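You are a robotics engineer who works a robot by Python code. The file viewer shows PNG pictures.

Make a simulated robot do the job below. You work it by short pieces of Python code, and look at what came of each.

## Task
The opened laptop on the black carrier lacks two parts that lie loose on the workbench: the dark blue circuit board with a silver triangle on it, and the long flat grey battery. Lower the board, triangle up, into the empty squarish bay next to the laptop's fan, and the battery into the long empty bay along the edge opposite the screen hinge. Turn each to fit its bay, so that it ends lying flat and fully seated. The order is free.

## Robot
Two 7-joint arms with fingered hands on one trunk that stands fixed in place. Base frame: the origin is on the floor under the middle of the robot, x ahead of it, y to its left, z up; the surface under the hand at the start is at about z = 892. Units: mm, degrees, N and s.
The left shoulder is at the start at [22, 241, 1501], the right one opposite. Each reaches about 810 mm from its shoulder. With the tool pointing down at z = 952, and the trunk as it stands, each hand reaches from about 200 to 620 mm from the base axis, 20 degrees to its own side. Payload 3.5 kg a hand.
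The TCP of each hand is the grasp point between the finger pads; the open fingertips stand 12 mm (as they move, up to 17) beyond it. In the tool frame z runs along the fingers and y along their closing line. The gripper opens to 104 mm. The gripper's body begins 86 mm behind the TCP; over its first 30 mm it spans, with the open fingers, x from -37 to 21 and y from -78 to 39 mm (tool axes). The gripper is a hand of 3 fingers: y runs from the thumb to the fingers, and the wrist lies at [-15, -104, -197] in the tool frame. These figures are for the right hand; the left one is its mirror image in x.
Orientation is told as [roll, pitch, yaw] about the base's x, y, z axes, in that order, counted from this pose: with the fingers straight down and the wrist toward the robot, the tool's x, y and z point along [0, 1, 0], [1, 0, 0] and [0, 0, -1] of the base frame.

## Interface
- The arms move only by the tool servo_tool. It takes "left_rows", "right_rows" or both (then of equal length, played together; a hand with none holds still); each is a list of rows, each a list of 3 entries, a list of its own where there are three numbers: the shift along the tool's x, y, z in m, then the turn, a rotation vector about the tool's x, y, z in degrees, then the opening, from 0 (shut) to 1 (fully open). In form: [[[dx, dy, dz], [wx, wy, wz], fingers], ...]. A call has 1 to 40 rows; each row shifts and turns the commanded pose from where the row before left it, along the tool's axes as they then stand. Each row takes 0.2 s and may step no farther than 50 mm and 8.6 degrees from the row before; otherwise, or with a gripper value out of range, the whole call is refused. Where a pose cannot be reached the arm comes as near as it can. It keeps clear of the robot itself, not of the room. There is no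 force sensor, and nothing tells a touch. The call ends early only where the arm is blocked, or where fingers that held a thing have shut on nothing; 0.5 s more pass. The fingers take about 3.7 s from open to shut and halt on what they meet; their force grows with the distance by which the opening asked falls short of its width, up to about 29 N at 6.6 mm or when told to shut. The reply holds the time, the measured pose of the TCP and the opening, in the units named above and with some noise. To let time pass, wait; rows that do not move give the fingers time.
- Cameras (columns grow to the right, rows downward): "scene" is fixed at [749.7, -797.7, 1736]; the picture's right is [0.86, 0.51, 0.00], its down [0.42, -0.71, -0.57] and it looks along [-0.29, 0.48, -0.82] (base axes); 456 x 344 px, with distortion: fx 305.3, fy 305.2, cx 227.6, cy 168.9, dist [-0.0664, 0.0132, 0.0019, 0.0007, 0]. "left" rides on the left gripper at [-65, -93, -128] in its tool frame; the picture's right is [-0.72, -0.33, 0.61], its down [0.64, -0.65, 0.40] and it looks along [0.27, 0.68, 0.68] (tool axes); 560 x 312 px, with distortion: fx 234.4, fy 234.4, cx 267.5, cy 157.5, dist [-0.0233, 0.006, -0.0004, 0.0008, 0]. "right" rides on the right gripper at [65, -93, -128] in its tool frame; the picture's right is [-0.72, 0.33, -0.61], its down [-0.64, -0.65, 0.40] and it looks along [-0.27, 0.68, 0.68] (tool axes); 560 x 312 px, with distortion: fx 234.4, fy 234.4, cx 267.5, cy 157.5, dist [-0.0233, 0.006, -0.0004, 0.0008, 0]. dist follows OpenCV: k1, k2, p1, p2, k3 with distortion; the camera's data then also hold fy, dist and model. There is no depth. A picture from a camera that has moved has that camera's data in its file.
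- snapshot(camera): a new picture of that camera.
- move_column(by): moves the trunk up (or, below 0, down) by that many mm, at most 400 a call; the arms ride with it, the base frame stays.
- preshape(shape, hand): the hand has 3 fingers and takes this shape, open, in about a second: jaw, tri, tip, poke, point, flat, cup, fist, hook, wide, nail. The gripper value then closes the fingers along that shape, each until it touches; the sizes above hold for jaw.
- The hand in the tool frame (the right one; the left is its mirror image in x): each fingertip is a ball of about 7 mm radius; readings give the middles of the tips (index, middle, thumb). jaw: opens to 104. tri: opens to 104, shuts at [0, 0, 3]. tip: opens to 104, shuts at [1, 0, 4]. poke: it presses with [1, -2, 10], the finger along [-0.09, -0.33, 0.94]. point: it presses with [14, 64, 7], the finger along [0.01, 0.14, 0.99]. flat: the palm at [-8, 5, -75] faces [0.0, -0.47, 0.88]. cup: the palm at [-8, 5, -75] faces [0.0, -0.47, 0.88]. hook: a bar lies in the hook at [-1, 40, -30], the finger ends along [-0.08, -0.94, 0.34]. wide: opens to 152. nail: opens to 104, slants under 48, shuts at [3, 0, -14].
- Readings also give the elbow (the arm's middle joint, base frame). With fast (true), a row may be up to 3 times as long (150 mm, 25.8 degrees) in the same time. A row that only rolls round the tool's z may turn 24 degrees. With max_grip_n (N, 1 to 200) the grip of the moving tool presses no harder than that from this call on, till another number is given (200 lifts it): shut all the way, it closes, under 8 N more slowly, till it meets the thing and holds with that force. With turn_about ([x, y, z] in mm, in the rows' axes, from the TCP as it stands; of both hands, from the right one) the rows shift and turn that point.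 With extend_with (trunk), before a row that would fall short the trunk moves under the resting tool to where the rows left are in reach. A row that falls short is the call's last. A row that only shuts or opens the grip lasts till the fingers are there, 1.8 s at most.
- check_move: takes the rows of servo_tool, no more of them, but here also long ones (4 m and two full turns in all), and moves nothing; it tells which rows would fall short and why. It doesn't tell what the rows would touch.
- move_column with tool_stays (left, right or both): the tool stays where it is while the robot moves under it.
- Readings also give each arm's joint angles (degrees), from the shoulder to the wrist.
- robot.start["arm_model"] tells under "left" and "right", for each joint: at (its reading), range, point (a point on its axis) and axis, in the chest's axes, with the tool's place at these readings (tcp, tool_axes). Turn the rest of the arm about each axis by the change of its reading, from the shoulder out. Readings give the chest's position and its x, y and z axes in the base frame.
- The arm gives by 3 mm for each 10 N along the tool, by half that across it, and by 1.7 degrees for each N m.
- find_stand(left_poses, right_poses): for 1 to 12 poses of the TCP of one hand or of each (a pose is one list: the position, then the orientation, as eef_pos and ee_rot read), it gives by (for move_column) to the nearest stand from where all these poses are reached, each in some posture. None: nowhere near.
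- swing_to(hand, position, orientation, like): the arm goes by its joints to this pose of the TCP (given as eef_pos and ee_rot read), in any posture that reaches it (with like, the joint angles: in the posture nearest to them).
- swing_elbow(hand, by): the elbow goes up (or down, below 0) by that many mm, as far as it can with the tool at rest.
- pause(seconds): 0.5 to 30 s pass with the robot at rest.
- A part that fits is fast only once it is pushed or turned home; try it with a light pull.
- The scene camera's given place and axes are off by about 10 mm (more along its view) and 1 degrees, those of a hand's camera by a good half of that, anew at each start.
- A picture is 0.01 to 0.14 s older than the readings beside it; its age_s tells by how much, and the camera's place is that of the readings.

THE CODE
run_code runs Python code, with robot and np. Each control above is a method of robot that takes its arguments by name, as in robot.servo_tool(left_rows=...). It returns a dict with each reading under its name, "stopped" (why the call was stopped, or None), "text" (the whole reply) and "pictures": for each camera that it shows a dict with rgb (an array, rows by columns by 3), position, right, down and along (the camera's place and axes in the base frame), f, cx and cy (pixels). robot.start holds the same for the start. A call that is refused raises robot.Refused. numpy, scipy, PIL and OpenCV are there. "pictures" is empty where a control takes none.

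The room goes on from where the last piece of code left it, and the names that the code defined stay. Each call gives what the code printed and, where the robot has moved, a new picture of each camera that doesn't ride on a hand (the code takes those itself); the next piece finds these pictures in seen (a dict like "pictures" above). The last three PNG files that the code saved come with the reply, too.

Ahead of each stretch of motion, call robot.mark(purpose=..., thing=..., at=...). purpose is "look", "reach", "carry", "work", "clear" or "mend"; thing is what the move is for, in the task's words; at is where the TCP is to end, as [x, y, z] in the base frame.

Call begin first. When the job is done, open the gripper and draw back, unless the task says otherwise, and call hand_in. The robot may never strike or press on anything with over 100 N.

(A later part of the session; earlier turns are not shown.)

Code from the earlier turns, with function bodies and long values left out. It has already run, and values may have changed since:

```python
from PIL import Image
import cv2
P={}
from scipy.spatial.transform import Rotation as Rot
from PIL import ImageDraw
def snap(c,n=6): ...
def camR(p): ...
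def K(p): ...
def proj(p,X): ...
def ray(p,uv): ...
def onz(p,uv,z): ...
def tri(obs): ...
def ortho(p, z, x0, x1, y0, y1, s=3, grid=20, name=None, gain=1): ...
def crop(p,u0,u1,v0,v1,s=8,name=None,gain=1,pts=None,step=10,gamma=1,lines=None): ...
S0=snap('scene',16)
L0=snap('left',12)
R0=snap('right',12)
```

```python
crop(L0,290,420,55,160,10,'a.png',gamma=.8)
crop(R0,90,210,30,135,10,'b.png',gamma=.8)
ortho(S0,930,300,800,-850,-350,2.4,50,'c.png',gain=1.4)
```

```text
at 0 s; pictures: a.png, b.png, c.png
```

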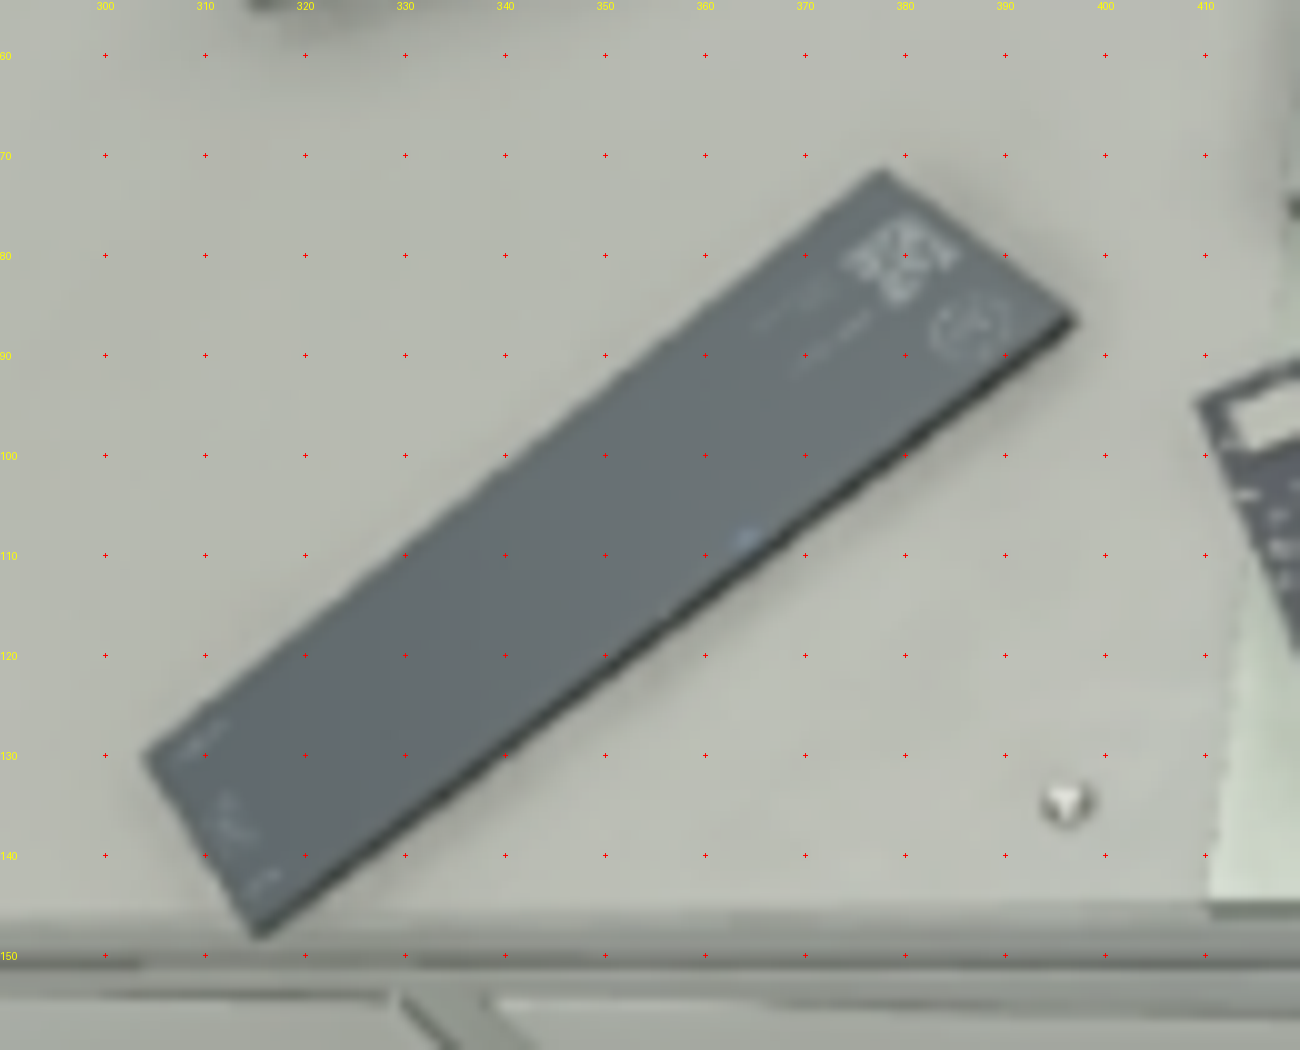

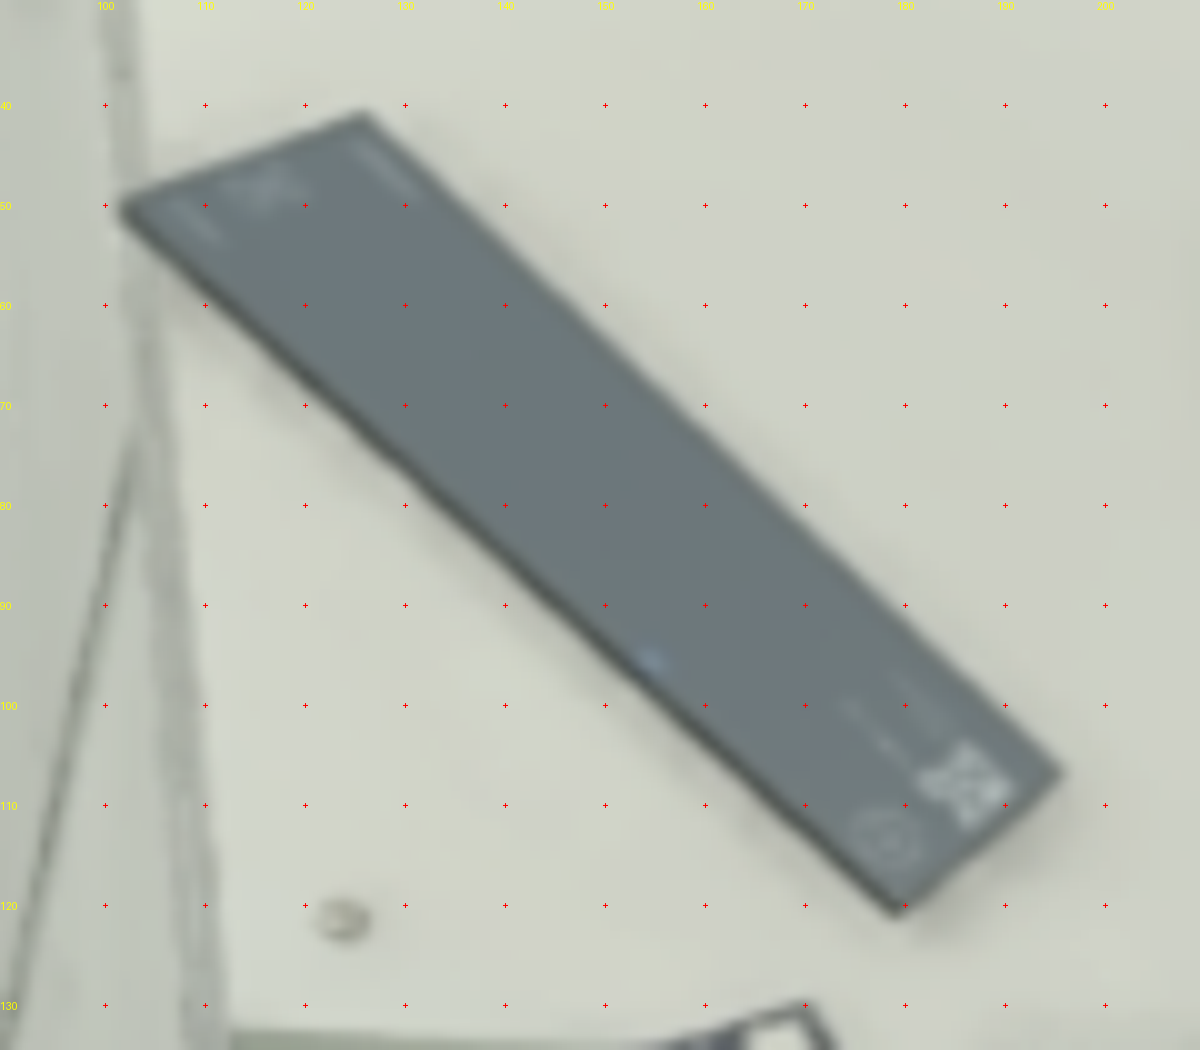

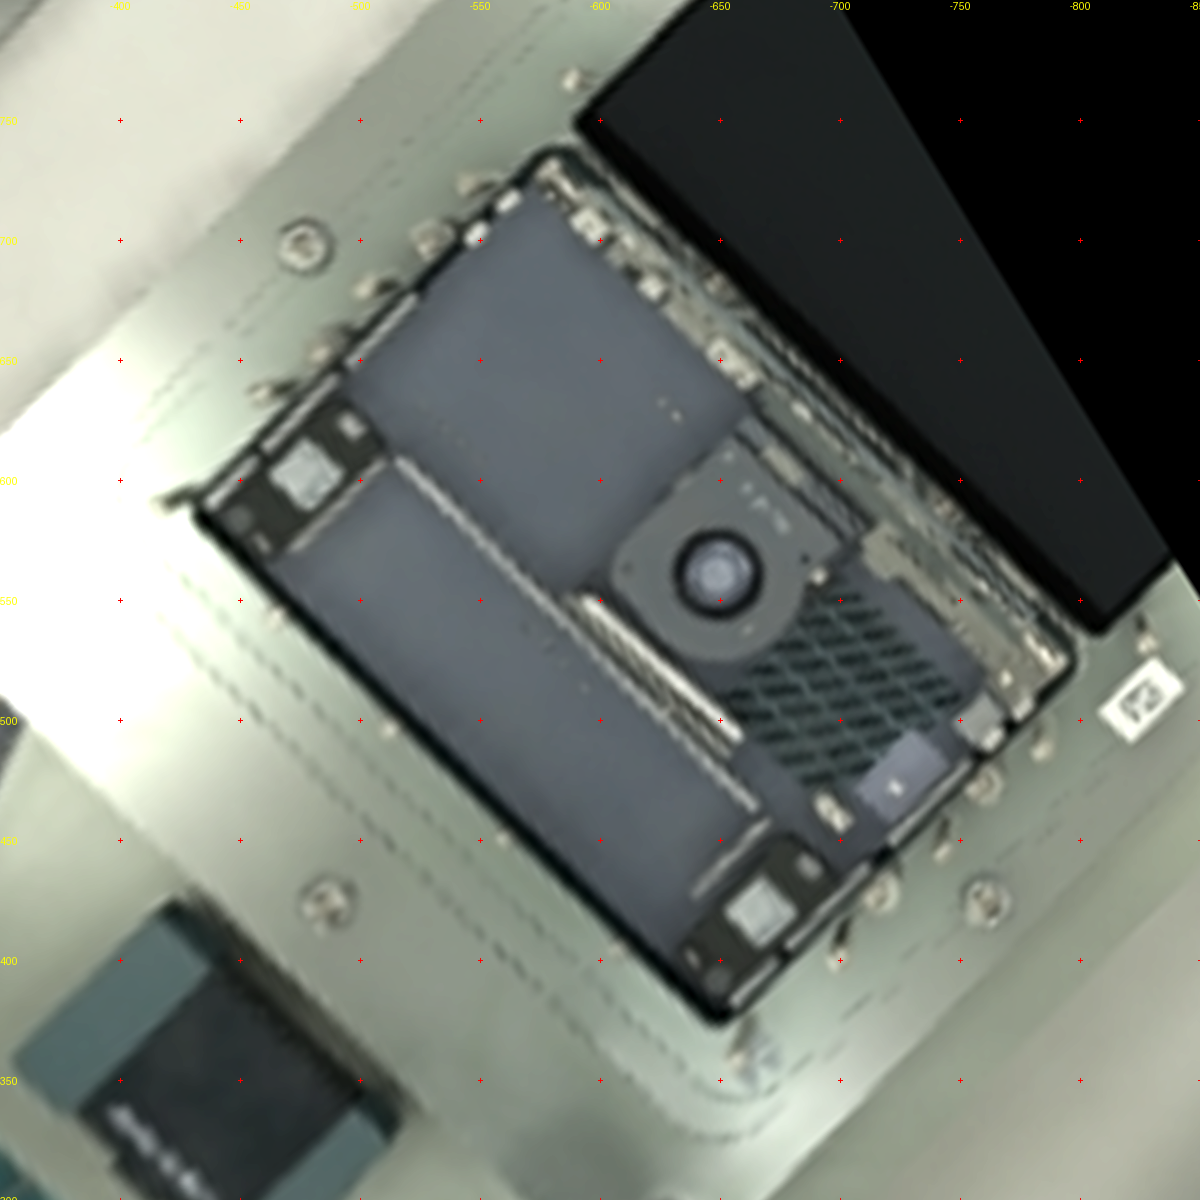

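```python
from scipy.optimize import least_squares
IM={'S0':('scene',S0),'L0':('left',L0),'R0':('right',R0)}
OBS={
 'bA':{'S0':(236.7,143.0),'L0':(431.2,148.4),'R0':(109.4,147.2)},
 'bB':{'S0':(258.5,166.3),'L0':(408.7,94.5),'R0':(170.4,129.3)},
 'bC':{'S0':(231.3,182.6),'L0':(480.6,64.8),'R0':(196.8,173.6)},
 'bD':{'S0':(211.2,158.0),'L0':(521.0,122.7),'R0':(140.8,200.8)},
 'chip':{'S0':(236.3,167.0),'L0':(457.5,93.7),'R0':(168.7,160.7)},
 'w1':{'S0':(253.4,164.7),'L0':(416.9,96.1),'R0':(167.6,134.6)},
 'w2':{'S0':(247.6,164.9),'L0':(429.4,96.6),'R0':(167.1,143.2)},
 'w3':{'S0':(215.2,160.6),'L0':(510.3,111.3),'R0':(151.0,193.1)},
 'w4':{'L0':(439.8,143.0),'R0':(115.1,152.4)},
 't1':{'S0':(242.3,157.2),'L0':(434.6,110.9),'R0':(150.7,146.3)},
 't2':{'S0':(244.6,175.6),'L0':(445.5,76.2),'R0':(186.8,151.3)},
 't3':{'S0':(223.6,169.3),'L0':(492.2,89.2),'R0':(172.7,181.2)},
 'scr':{'S0':(250.4,183.4),'L0':(441.2,58.7),'R0':(203.4,147.9)},
 'riv':{'S0':(254.0,146.4),'L0':(396.2,134.7),'R0':(123.8,121.5)},
 'aA':{'S0':(294.3,130.7),'L0':(315.0,147.6),'R0':(101.5,49.4)},
 'aB':{'S0':(310.6,138.2),'L0':(303.4,130.0),'R0':(126.0,40.2)},
 'aC':{'S0':(284.4,178.6),'L0':(377.7,71.1),'R0':(196.2,106.6)},
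 'aD':{'S0':(266.6,169.8),'L0':(396.8,85.3),'R0':(179.7,120.3)},
 'plate':{'S0':(258.8,176.2),'L0':(418.4,74.4),'R0':(190.5,134.6)},
 'mat':{'L0':(410.3,144.5),'R0':(112.6,132.5)},
 'spk1':{'S0':(241.2,227.9),'R0':(279.8,168.8)},
 'spk2':{'S0':(148.8,251.0),'R0':(315.4,279.3)},
 'scr2':{'S0':(187.5,201.3),'R0':(229.8,241.3)},
 'pin1':{'S0':(247.8,208.6),'R0':(251.2,158.4)},
 'pin2':{'S0':(134.0,236.6),'R0':(313.8,299.3)},
 'dot':{'S0':(150.6,278.8),'R0':(332.4,270.3)},
 'qr':{'S0':(136.2,323.5),'R0':(353.7,278.7)},
}
SIG={'scene':(10,1.0),'left':(6,.6),'right':(6,.6)}
CAL={c:np.zeros(6) for c in SIG}
def corr(p,x):
    q=dict(p);R=camR(p);R2=Rot.from_rotvec(np.radians(x[3:])).as_matrix()@R
    q['position']=p['position']+x[:3]@R;q['right'],q['down'],q['along']=R2;return q
def C(n): return corr(IM[n][1],CAL[IM[n][0]]+DEL.get(n,0))
DEL={}
def bundle(extra=None,verbose=True):
    global PT
    names=list(OBS);cams=list(SIG);ims=[n for n in IM if IM[n][0]!='scene']
    x0=np.r_[np.concatenate([CAL[c] for c in cams]),np.zeros(6*len(ims)),np.concatenate([tri([(C(i),np.array(uv)) for i,uv in OBS[n].items()])[0] for n in names])]
    o=18+6*len(ims)
    def f(x,ret=False):
        cal={c:x[6*i:6*i+6] for i,c in enumerate(cams)};dl={n:x[18+6*i:24+6*i] for i,n in enumerate(ims)}
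        pts={n:x[o+3*i:o+3*i+3] for i,n in enumerate(names)};res=[];rr={}
        cc={}
        for i,(c,p) in IM.items():
            q=corr(p,cal[c]+dl.get(i,0));cc[i]=q;ns=[n for n in names if i in OBS[n]]
            if not ns: continue
            e=proj(q,[pts[n] for n in ns])-np.array([OBS[n][i] for n in ns]);res.append(e.ravel()/.35)
            for n,ee in zip(ns,e): rr.setdefault(n,{})[i]=np.round(ee,1).tolist()
        for c in cams: res.append(cal[c]/np.repeat(SIG[c],3)*1.5)
        for n in ims: res.append(dl[n]/np.repeat([.4,.06],3))
        if extra: res.append(np.atleast_1d(extra(pts,cal,cc)))
        if ret: return cal,dl,pts,rr
        return np.concatenate(res)
    s=least_squares(f,x0,loss='soft_l1',f_scale=2);cal,dl,PT,rr=f(s.x,True);CAL.update(cal);DEL.update(dl)
    cov=np.linalg.inv(s.jac.T@s.jac);sd=np.sqrt(np.diag(cov))
    print('cost',s.cost)
    for i,c in enumerate(cams): print(c,np.round(cal[c],2),np.round(sd[6*i:6*i+6],2))
    if verbose:
        for i,n in enumerate(names): print(n,np.round(PT[n],1),np.round(sd[o+3*i:o+3*i+3],1),rr[n])
bundle()
d=lambda a,b:np.round(np.linalg.norm(PT[a]-PT[b]),1)
print(d('bA','bB'),d('bB','bC'),d('bC','bD'),d('bD','bA'));print(d('aA','aB'),d('aB','aC'),d('aC','aD'),d('aD','aA'));print(d('t1','t2'),d('t2','t3'),d('t3','t1'))
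```

```text
cost 25.116514776090398
scene [-4.9   5.03  2.18  0.59 -0.29 -0.25] [5.47 5.59 6.29 0.34 0.34 0.36]
left [-1.44 -0.15  1.44  0.33  0.3   0.57] [3.29 3.35 3.01 0.32 0.34 0.31]
right [ 0.53 -0.5  -1.65  0.27 -0.04 -0.05] [3.09 3.12 2.88 0.32 0.31 0.28]
bA [ 434.9 -208.8  893.6] [3.8 3.6 6. ] {'S0': [0.1, 0.2], 'L0': [0.1, -0.2], 'R0': [-0.3, -0.0]}
bB [ 545.4 -257.7  894.2] [4.2 3.7 5.9] {'S0': [-0.0, 0.0], 'L0': [-0.0, -0.1], 'R0': [-0.1, 0.1]}
bC [ 501.1 -357.5  894.3] [4.  3.7 5.8] {'S0': [0.6, 0.0], 'L0': [0.4, 0.2], 'R0': [0.1, -0.3]}
bD [ 390.9 -308.8  892.2] [3.6 3.6 5.9] {'S0': [-0.2, 0.2], 'L0': [-0.0, -0.1], 'R0': [-0.2, -0.0]}
chip [ 483.2 -299.1  897. ] [3.9 3.6 5.8] {'S0': [-0.2, -0.2], 'L0': [-0.2, 0.2], 'R0': [0.3, 0.1]}
w1 [ 528.8 -262.   897.3] [4.1 3.7 5.9] {'S0': [0.1, -0.1], 'L0': [0.0, 0.0], 'R0': [0.0, 0.0]}
w2 [ 512.3 -272.9  896.6] [4.1 3.6 5.9] {'S0': [-0.0, 0.1], 'L0': [0.0, -0.1], 'R0': [-0.1, -0.0]}
w3 [ 410.4 -313.3  896.8] [3.7 3.5 5.8] {'S0': [-0.1, 0.1], 'L0': [0.0, -0.1], 'R0': [-0.1, -0.1]}
w4 [ 432.6 -222.3  896. ] [3.8 3.6 5.9] {'L0': [0.0, 0.0], 'R0': [0.0, -0.0]}
t1 [ 481.9 -256.4  900. ] [3.9 3.6 5.8] {'S0': [-0.2, -0.1], 'L0': [-0.2, -0.0], 'R0': [0.0, 0.2]}
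t2 [ 524.1 -314.2  898.6] [4.1 3.7 5.9] {'S0': [0.1, -0.4], 'L0': [-0.3, 0.0], 'R0': [0.2, 0.9]}
t3 [ 453.3 -329.2  897.5] [3.8 3.6 5.8] {'S0': [0.0, 0.1], 'L0': [0.1, 0.0], 'R0': [-0.0, -0.2]}
scr [ 555.5 -335.   903.8] [4.2 3.7 5.8] {'S0': [-0.1, -0.1], 'L0': [-0.1, -0.0], 'R0': [0.1, 0.2]}
riv [ 493.4 -189.3  892.9] [4.  3.8 6. ] {'S0': [0.2, -0.1], 'L0': [0.2, 0.1], 'R0': [0.1, -0.1]}
aA [586.2 -57.2 900.1] [4.6 4.5 6.1] {'S0': [-0.0, -0.0], 'L0': [-0.1, -0.0], 'R0': [-0.0, 0.1]}
aB [650.4 -59.5 900.3] [4.9 4.5 6.2] {'S0': [0.1, -0.0], 'L0': [0.1, 0.0], 'R0': [-0.0, -0.0]}
aC [ 640.2 -261.   898.6] [4.7 3.9 5.9] {'S0': [-0.2, 0.1], 'L0': [-0.1, -0.0], 'R0': [-0.0, -0.1]}
aD [ 576.5 -258.1  898.7] [4.4 3.7 5.9] {'S0': [0.4, -0.2], 'L0': [0.1, 0.0], 'R0': [0.0, 0.1]}
plate [ 564.7 -295.2  898.7] [4.3 3.7 5.8] {'S0': [-0.2, 0.1], 'L0': [-0.2, -0.2], 'R0': [-0.1, 0.1]}
mat [ 462.4 -192.5  891.5] [3.9 3.7 6.1] {'L0': [0.1, 0.2], 'R0': [0.1, -0.2]}
spk1 [ 613.1 -501.7  955.9] [4.5 4.  5.3] {'S0': [-0.1, 0.0], 'R0': [-0.0, -0.1]}
spk2 [ 436.7 -681.6  955. ] [4.2 4.8 5.3] {'S0': [-0.3, 0.0], 'R0': [-0.1, -0.2]}
scr2 [ 420.1 -489.   902. ] [3.9 4.  5.7] {'S0': [-0.1, 0.0], 'R0': [-0.0, -0.1]}
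pin1 [ 596.7 -432.3  935.4] [4.4 3.8 5.4] {'S0': [-0.2, 0.1], 'R0': [-0.0, -0.2]}
pin2 [ 390.9 -671.   972.4] [4.1 4.7 5.2] {'S0': [1.9, 0.0], 'R0': [0.2, 0.5]}
dot [ 483.7 -734.8  949.4] [4.5 5.1 5.5] {'S0': [-0.1, 0.0], 'R0': [-0.0, -0.1]}
qr [ 513.7 -834.8  933. ] [4.8 5.8 6. ] {'S0': [-0.1, -0.0], 'R0': [-0.0, -0.1]}
120.9 109.2 120.5 109.3
64.2 201.7 63.8 201.2
71.6 72.4 78.3
at 0 s; pictures: none, as the robot has not moved
```

```python
def frame(o,ang):
    a=np.radians(ang);return np.array(o[:2],float),np.array([np.cos(a),np.sin(a)]),np.array([-np.sin(a),np.cos(a)])
def W(F,a,b,z): 
    o,ea,eb=F;p=o+a*ea+b*eb;return np.array([p[0],p[1],z])
def Lc(F,X):
    o,ea,eb=F;X=np.array(X);return np.array([(X[:2]-o)@ea,(X[:2]-o)@eb,X[2]])
def ortho2(p,F,z,a0,a1,b0,b1,s=4,grid=20,name=None,gain=1,gamma=1,polys=None):
    # up=+a, left=+b
    o,ea,eb=F
    As=np.arange(a1,a0,-1/s);Bs=np.arange(b1,b0,-1/s);B,A=np.meshgrid(Bs,As)
    XY=o+A.ravel()[:,None]*ea+B.ravel()[:,None]*eb
    uv=proj(p,np.c_[XY,np.full(A.size,z)]).astype(np.float32)
    im=cv2.remap(p['rgb'],uv[:,0].reshape(A.shape),uv[:,1].reshape(A.shape),cv2.INTER_CUBIC)
    im=np.clip(255*(im.astype(float)*gain/255)**gamma,0,255).astype(np.uint8)
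    I=Image.fromarray(im);d=ImageDraw.Draw(I)
    if grid:
        for a in range(int(np.ceil(a0/grid))*grid,int(a1),grid):
            d.text((0,(a1-a)*s-5),str(a),fill=(255,255,0))
            for b in range(int(np.ceil(b0/grid))*grid,int(b1),grid):
                u,v=(b1-b)*s,(a1-a)*s; d.line([u-2,v,u+2,v],fill=(255,0,0));d.line([u,v-2,u,v+2],fill=(255,0,0))
        for b in range(int(np.ceil(b0/grid))*grid,int(b1),grid): d.text(((b1-b)*s-10,0),str(b),fill=(255,255,0))
    for pl in polys or []: d.line([((b1-b)*s,(a1-a)*s) for a,b in pl],fill=(0,255,0))
    if name:I.save(name)
    return I
v=PT['spk1']-PT['spk2'];ang=np.degrees(np.arctan2(v[1],v[0]))-90;print(ang)
FL=frame((PT['spk1']+PT['spk2'])/2,ang)
ortho2(C('S0'),FL,953,-60,200,-180,180,4,20,'a.png',gain=1.5)
ortho2(C('R0'),FL,953,-90,200,-180,180,4,20,'b.png',gain=1.5)
v=PT['bB']-PT['bA']+PT['bC']-PT['bD'];angb=np.degrees(np.arctan2(v[1],v[0]));print(angb)
FB=frame(np.mean([PT[k] for k in['bA','bB','bC','bD']],0),angb)
ims=[ortho2(C(n),FB,893.5,-75,75,-70,70,4,20,gain=1.2) for n in ['S0','L0','R0']]
I=Image.new('RGB',(sum(i.width for i in ims),ims[0].height));x=0
for i in ims:I.paste(i,(x,0));x+=i.width
I.save('c.png');print(FL,FB)
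```

```text
-44.42343944587989
-23.848979815551452
(array([ 524.90510746, -591.65468136]), array([ 0.71418639, -0.69995557]), array([0.69995557, 0.71418639])) (array([ 468.06903707, -283.20840072]), array([ 0.91461436, -0.40432731]), array([0.40432731, 0.91461436]))
at 0 s; pictures: a.png, b.png, c.png
```

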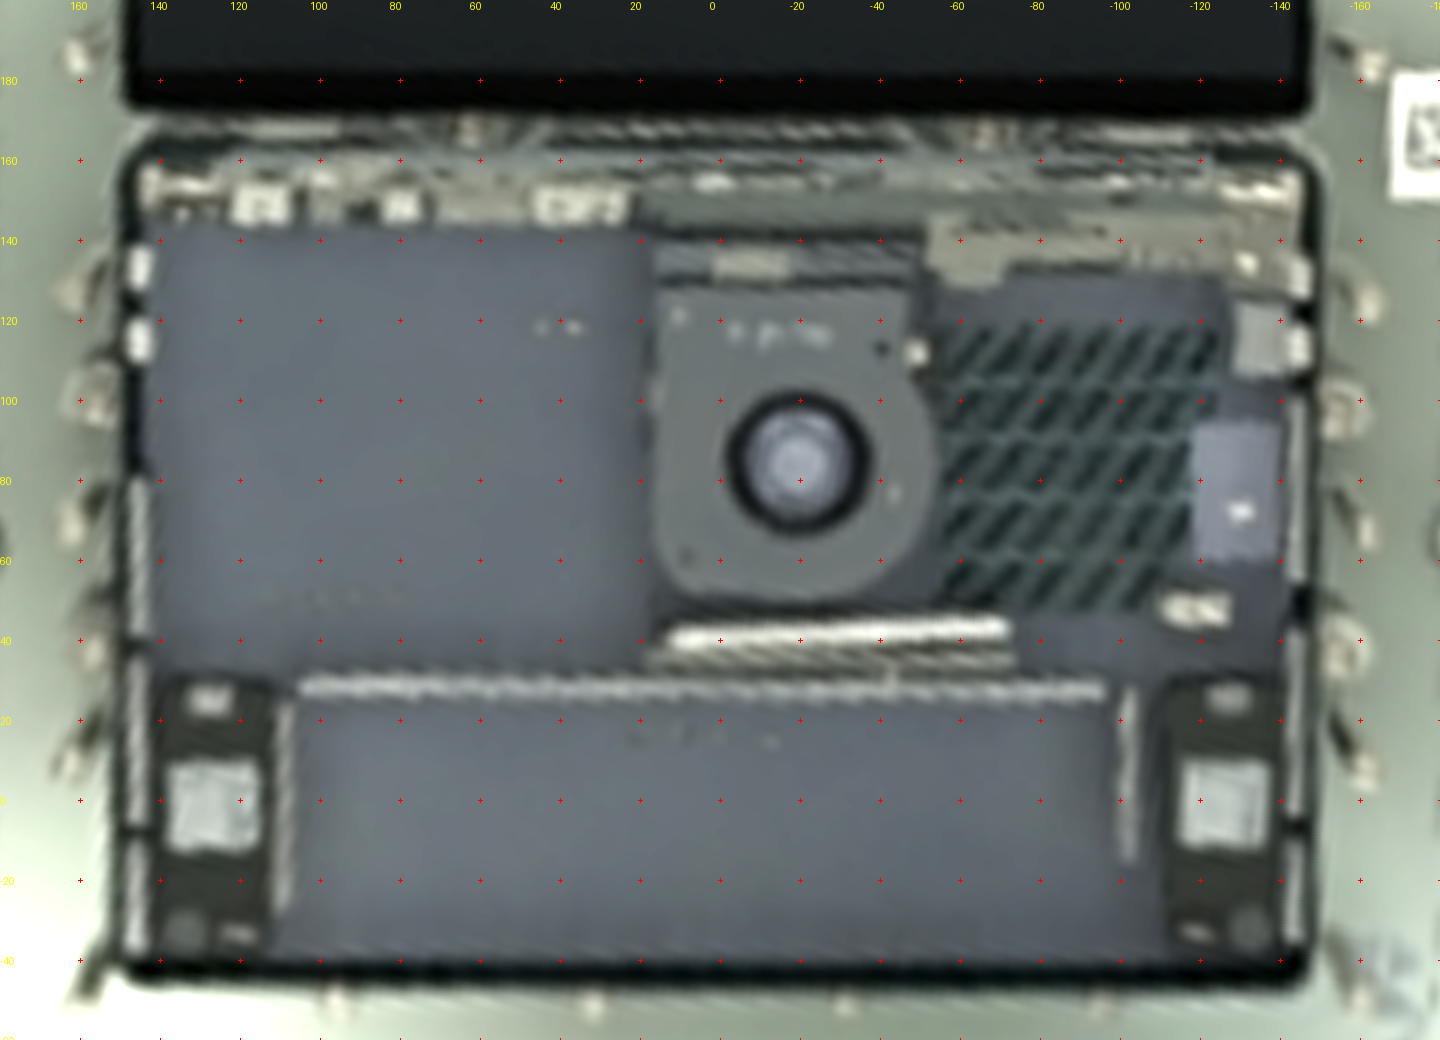

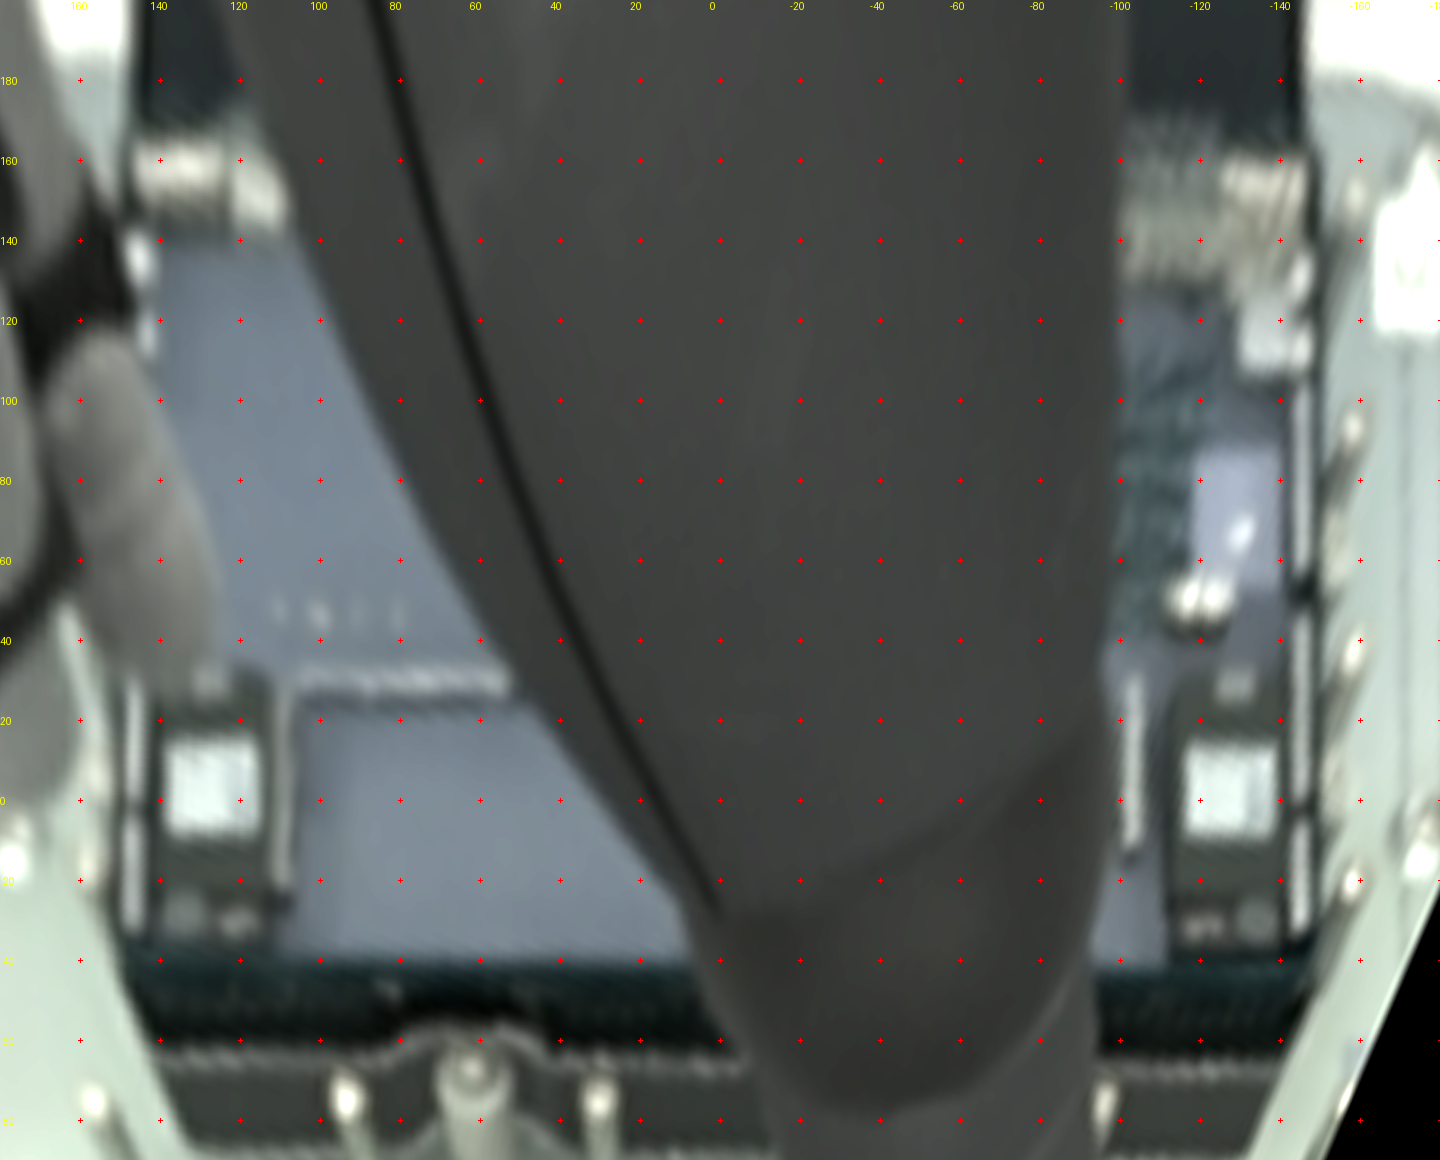

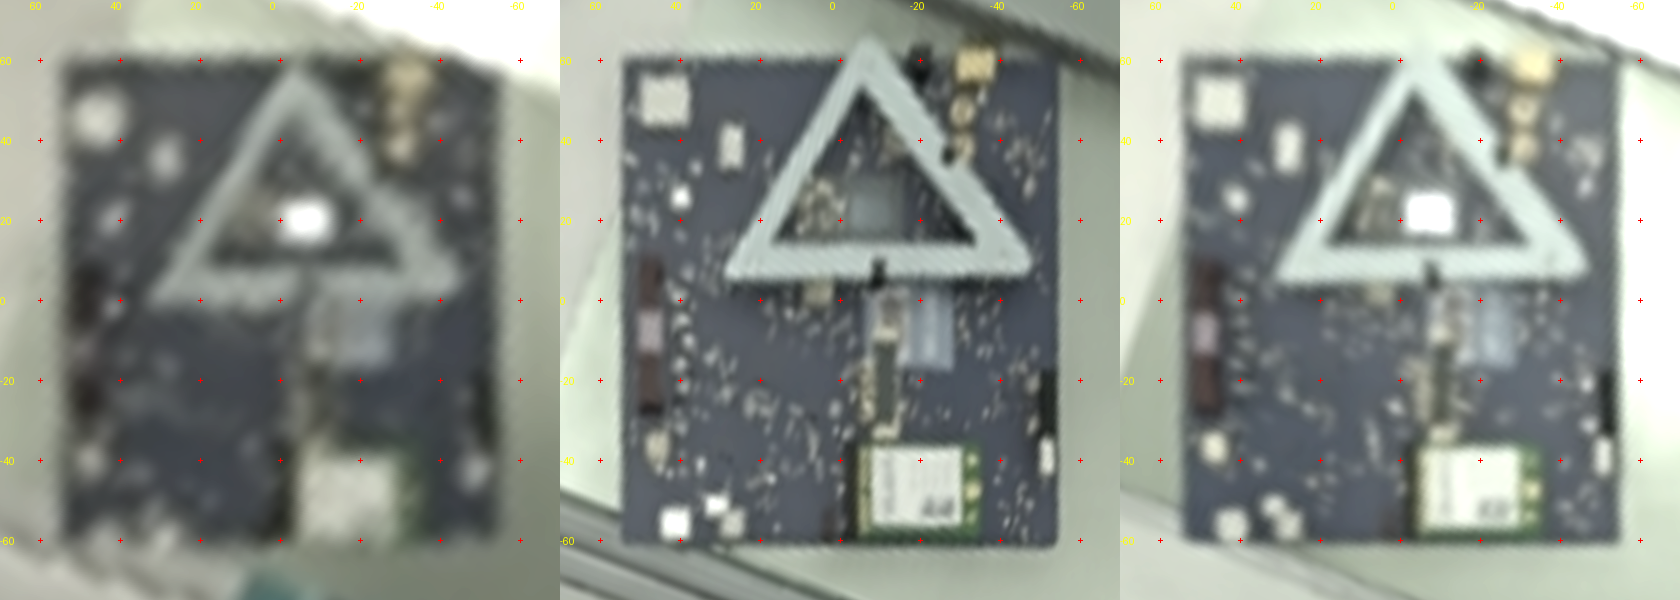

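```python
bat=np.mean([PT[k] for k in['aA','aB','aC','aD']],0);print(bat)
bb=W(FL,-6,3,965);cb=W(FL,87,80,965);print(bb,cb)
def fs(*poses):
    try:
        r=robot.find_stand(right_poses=[list(map(float,p)) for p in poses]);return r['text'] if isinstance(r,dict) else r
    except robot.Refused as e: return 'REF '+str(e)
print(fs([613,-159,903,0,0,-3]))
print(fs([*bb,0,0,-44.4]))
for y in [45.6,15,-14,-44.4,-75,-104,-134.4]: print('place',y,fs([*cb,0,0,y]))
for y in [156,66,-24,-114]: print('pick',y,fs([468,-283,903,0,0,y]))
```

```text
[ 613.30309409 -158.96740308  899.40817557]
[ 522.71985582 -585.31238878  965.        ] [ 643.03576901 -595.41590466  965.        ]
by: -300.0
by: -300.0
place 45.6 by: None
place 15 by: None
place -14 by: -500.0
place -44.4 by: -500.0
place -75 by: -500.0
place -104 by: None
place -134.4 by: None
pick 156 by: -500.0
pick 66 by: -200.0
pick -24 by: -100.0
pick -114 by: -300.0
at 0 s; pictures: scene
```

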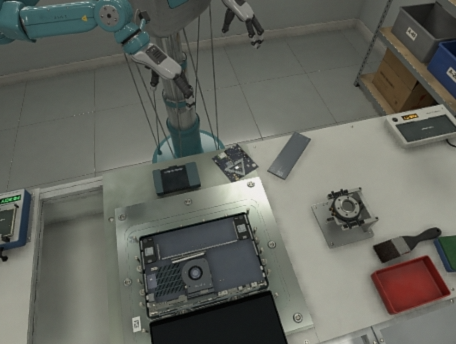

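```python
for dd in range(-80,121,20):
    p=W(FL,87+dd,80,965);print(dd,np.round(p),fs([*p,0,0,-44.4]), fs([p[0],p[1],1020,0,0,-44.4]))
print(fs([613,-159,903,0,0,-3],[613,-159,1030,0,0,-3],[*bb,0,0,-44.4],[*cb,0,0,-44.4],[468,-283,903,0,0,66],[468,-283,1030,0,0,66]))
R_0=np.array([[0,1,0],[1,0,0],[0,0,-1.]]).T
def RR(rpy): return Rot.from_euler('xyz',rpy,degrees=True).as_matrix()@R_0
def row(p0,R0_,p1,R1,g):
    return [list(map(float,R0_.T@(np.array(p1)-p0)/1000)),list(map(float,Rot.from_matrix(R0_.T@R1).as_rotvec(degrees=True))),float(g)]
p0=np.array(robot.start['right_eef_pos']);Ra=RR(robot.start['right_ee_rot'])
for tgt,y in [([613,-159,903],-3),(bb,-44.4),(cb,-44.4)]:
    r=robot.check_move(right_rows=[row(p0,Ra,tgt,RR([0,0,y]),1)]);print(r['text'])
```

```text
-80 [ 586. -539.  965.] by: -400.0 by: -400.0
-60 [ 600. -553.  965.] by: -500.0 by: -400.0
-40 [ 614. -567.  965.] by: -500.0 by: -400.0
-20 [ 629. -581.  965.] by: -500.0 by: -400.0
0 [ 643. -595.  965.] by: -500.0 by: None
20 [ 657. -609.  965.] by: -500.0 by: None
40 [ 672. -623.  965.] by: None by: None
60 [ 686. -637.  965.] by: None by: None
80 [ 700. -651.  965.] by: None by: None
100 [ 714. -665.  965.] by: None by: None
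120 [ 729. -679.  965.] by: None by: None
by: -500.0
right hand would fall short: row 1 (row 1: the arm is stretched; short by 55.0 mm and 0.0 degrees; the last pose is in reach with the trunk moved by -150.0 mm; with extend_with the robot looks for a place from which the rows are in reach)
right fingertips at the last pose, as now bent (base frame): [[671.0, -156.0, 901.0], [671.0, -173.0, 900.0], [554.0, -156.0, 902.0]]
right hand would fall short: row 1 (row 1: the arm is stretched; short by 23.0 mm and 3.0 degrees; the last pose is in reach with the trunk moved by -150.0 mm; with extend_with the robot looks for a place from which the rows are in reach)
right fingertips at the last pose, as now bent (base frame): [[568.0, -621.0, 963.0], [557.0, -634.0, 962.0], [480.0, -544.0, 964.0]]
right hand would fall short: row 1 (row 1: the arm is stretched; short by 115.0 mm and 12.0 degrees; the last pose is in reach with the trunk moved by -300.0 mm; with extend_with the robot looks for a place from which the rows are in reach)
right fingertips at the last pose, as now bent (base frame): [[688.0, -632.0, 963.0], [677.0, -645.0, 962.0], [601.0, -554.0, 964.0]]
at 0 s; pictures: scene
```

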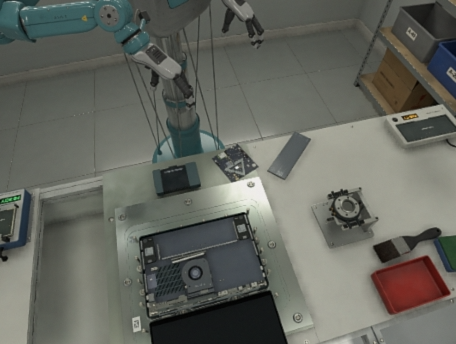

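```python
print(tri([(C('S0'),np.array([174,170.5])),(C('R0'),np.array([173,277]))]))
rp=R0['reply'];Rt=RR(rp['right_ee_rot']);tp=np.array(rp['right_eef_pos'])
tips=tp+np.array(rp['right_fingertips'])@Rt.T
uv=proj(C('R0'),tips);print(uv)
crop(R0,255,345,115,185,12,'a.png',pts=uv,gamma=.7)
crop(R0,195,285,242,312,12,'b.png',pts=uv,gamma=.7)
crop(L0,255,345,242,312,12,'c.png',gamma=.7)
def rd(n=8):
    rs=[robot.snapshot(camera='scene') for i in range(n)]
    o={k:np.mean([r[k] for r in rs],0) for k in ['right_eef_pos','right_ee_rot','right_gripper_width','right_fingertips','right_joint angles','right_elbow','chest position','chest axes','left_eef_pos']}
    o['sd']=np.std([r['right_eef_pos'] for r in rs],0);return o
print(rd())
```

```text
(array([ 317.84669951, -422.56787546,  906.92332964]), [array([-1. ,  0.2]), array([-0.3, -2.1])])
Traceback (most recent call last):
  File "code9", line 3, in <module>
    rp=R0['reply'];Rt=RR(rp['right_ee_rot']);tp=np.array(rp['right_eef_pos'])
                         ~~^^^^^^^^^^^^^^^^
KeyError: 'right_ee_rot'
at 0 s; pictures: none, as the robot has not moved
```

```python
print(R0['reply'])
rp=robot.start;Rt=RR(rp['right_ee_rot']);tp=np.array(rp['right_eef_pos'])
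tips=tp+np.array(rp['right_fingertips'])@Rt.T
uv=proj(C('R0'),tips);print(uv)
crop(R0,255,345,115,185,12,'a.png',pts=uv,gamma=.7)
crop(R0,195,285,242,312,12,'b.png',pts=uv,gamma=.7)
crop(L0,255,345,242,312,12,'c.png',gamma=.7)
ps=[robot.snapshot(camera='right')['pictures']['right'] for i in range(5)]
for p in ps: print(p['position'],p['along'])
print((R0['position']-tp)@Rt, camR(R0)@Rt)
```

```text
{'stopped': None, 'text': 'taken', 'taken': ''}
[[279.95060523 150.20368141]
 [292.06657716 161.74160827]
 [227.35996385 288.33078332]]
[ 237.4 -310.5 1330.9] [ 0.684  -0.2675 -0.6787]
[ 237.4 -310.5 1330.9] [ 0.684  -0.2675 -0.6787]
[ 237.4 -310.5 1330.9] [ 0.684  -0.2675 -0.6787]
[ 237.4 -310.5 1330.9] [ 0.684  -0.2675 -0.6787]
[ 237.4 -310.5 1330.9] [ 0.684  -0.2675 -0.6787]
[  65.96081906  -92.08501696 -128.7       ] [[-0.7204802   0.32503195 -0.61258674]
 [-0.63931162 -0.65356164  0.40513928]
 [-0.26867998  0.68352865  0.67867492]]
at 0 s; pictures: a.png, b.png, c.png
```

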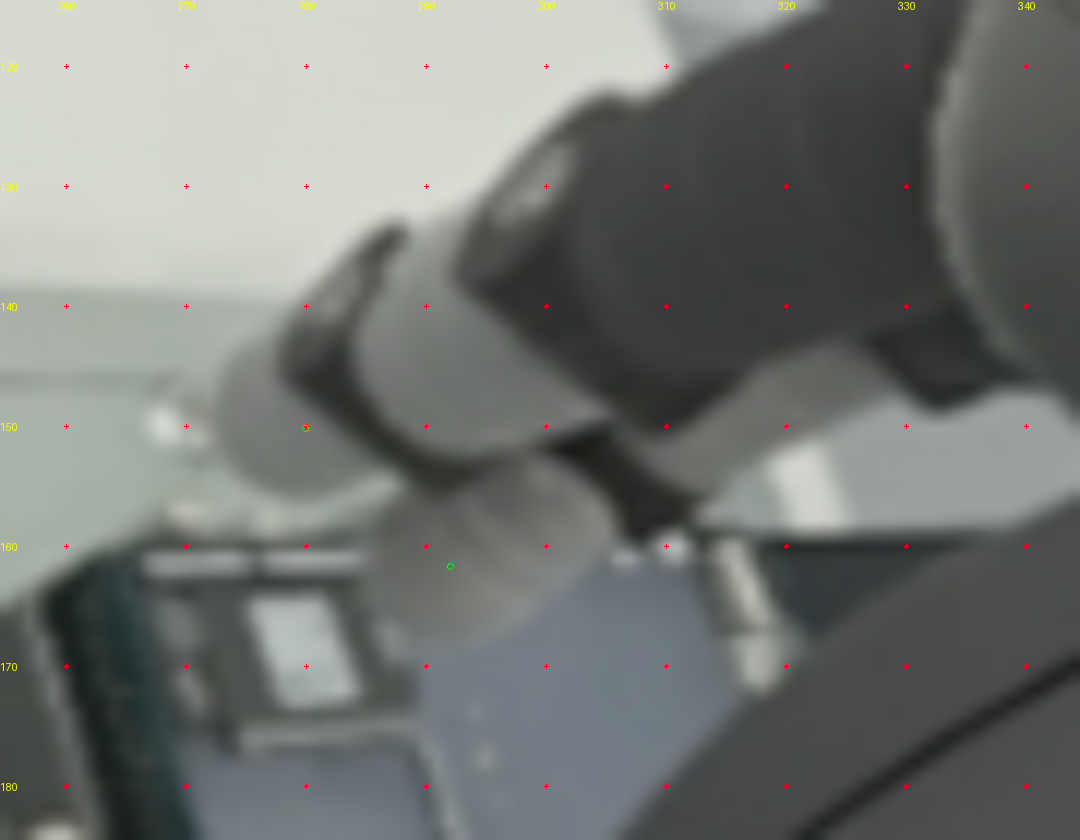

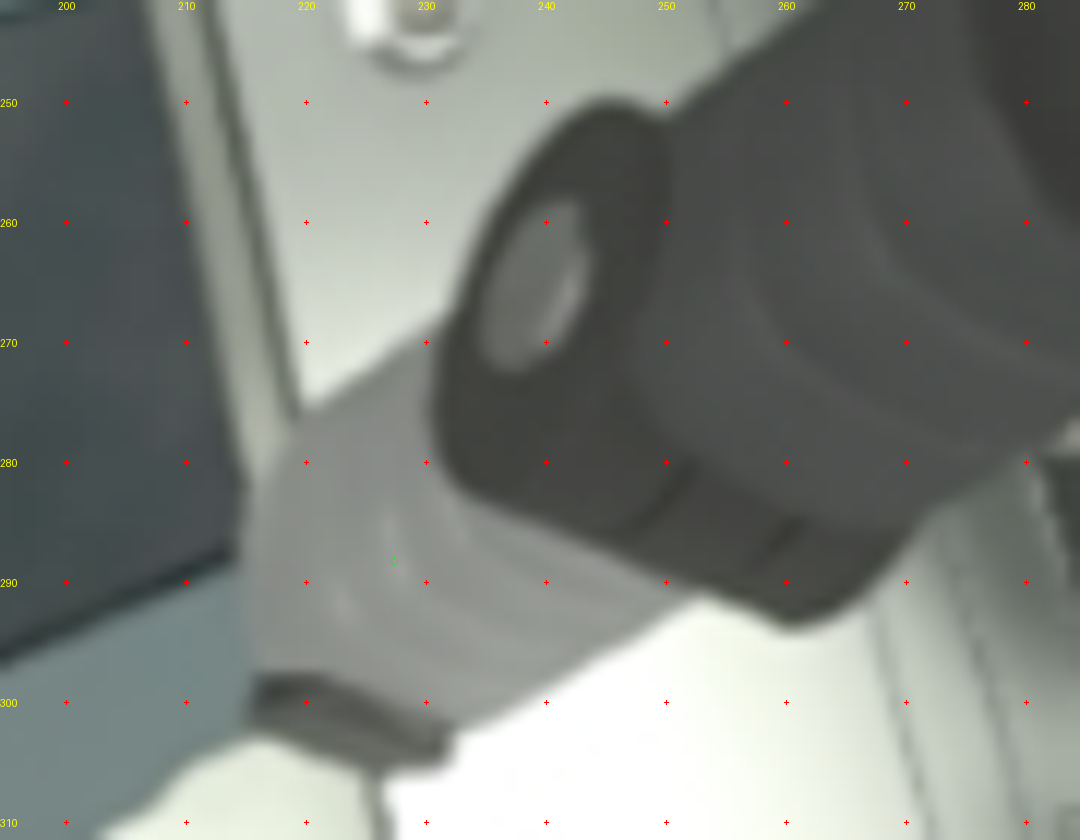

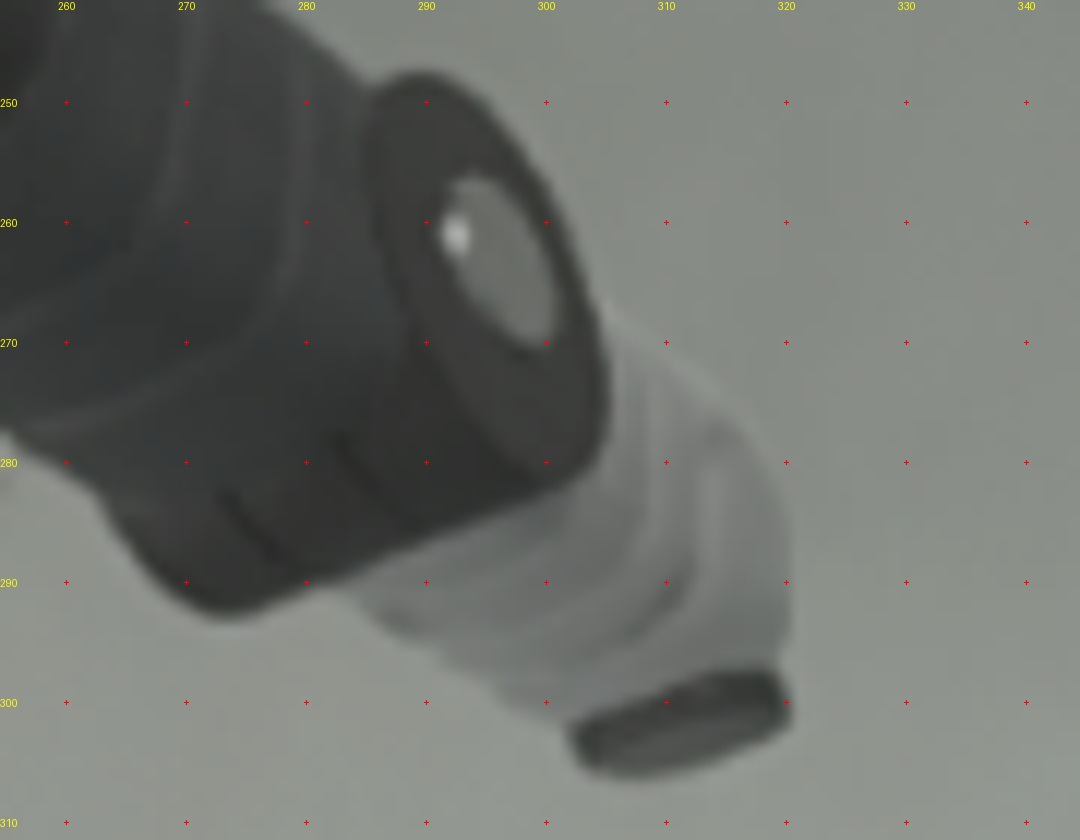

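```python
robot.mark(purpose='reach',thing='long flat grey battery',at=[330,-376,1002])
r=robot.move_column(by=-200);print(r['text']);last=r
R1=snap('right',10);L1=snap('left',10);IM['R1']=('right',R1);IM['L1']=('left',L1)
def full(p,name,s=3,gamma=.85): return crop(p,0,p['rgb'].shape[1],0,p['rgb'].shape[0],s,name,step=20,gamma=gamma)
full(R1,'a.png');full(L1,'b.png')
```

```text
time: 3.0
left_eef_pos: [343.7, -48.1, 980.3]
left_ee_rot: [0.0, -0.1, 0.1]
left_gripper_width: 103.5
left_shape: jaw
left_fingertips: [[-5.7, 58.0, 2.7], [10.8, 59.6, 4.6], [0.5, -58.6, 1.9]]
left_joint angles: [32.5, -0.9, -67.4, 115.7, -8.6, -113.1, 63.8]
left_elbow: [200.2, 206.4, 1044.1]
right_eef_pos: [329.2, -375.8, 1003.1]
right_ee_rot: [0.0, 0.0, 0.1]
right_gripper_width: 103.7
right_shape: jaw
right_fingertips: [[5.3, 58.1, 3.0], [-11.3, 59.1, 4.3], [-0.1, -59.3, 2.5]]
right_joint angles: [-29.0, 51.7, 26.8, 139.3, 44.4, -72.4, 25.6]
right_elbow: [-34.6, -485.6, 1136.3]
trunk travel left (down, up): [-395.0, 359.0]
chest position: [23.6, -0.3, 1301.7]
chest axes: [[0.998, 0.0, -0.0634], [0.0, 1.0, 0.0], [0.0634, 0.0, 0.998]]
at 3 s; pictures: scene, a.png, b.png
```

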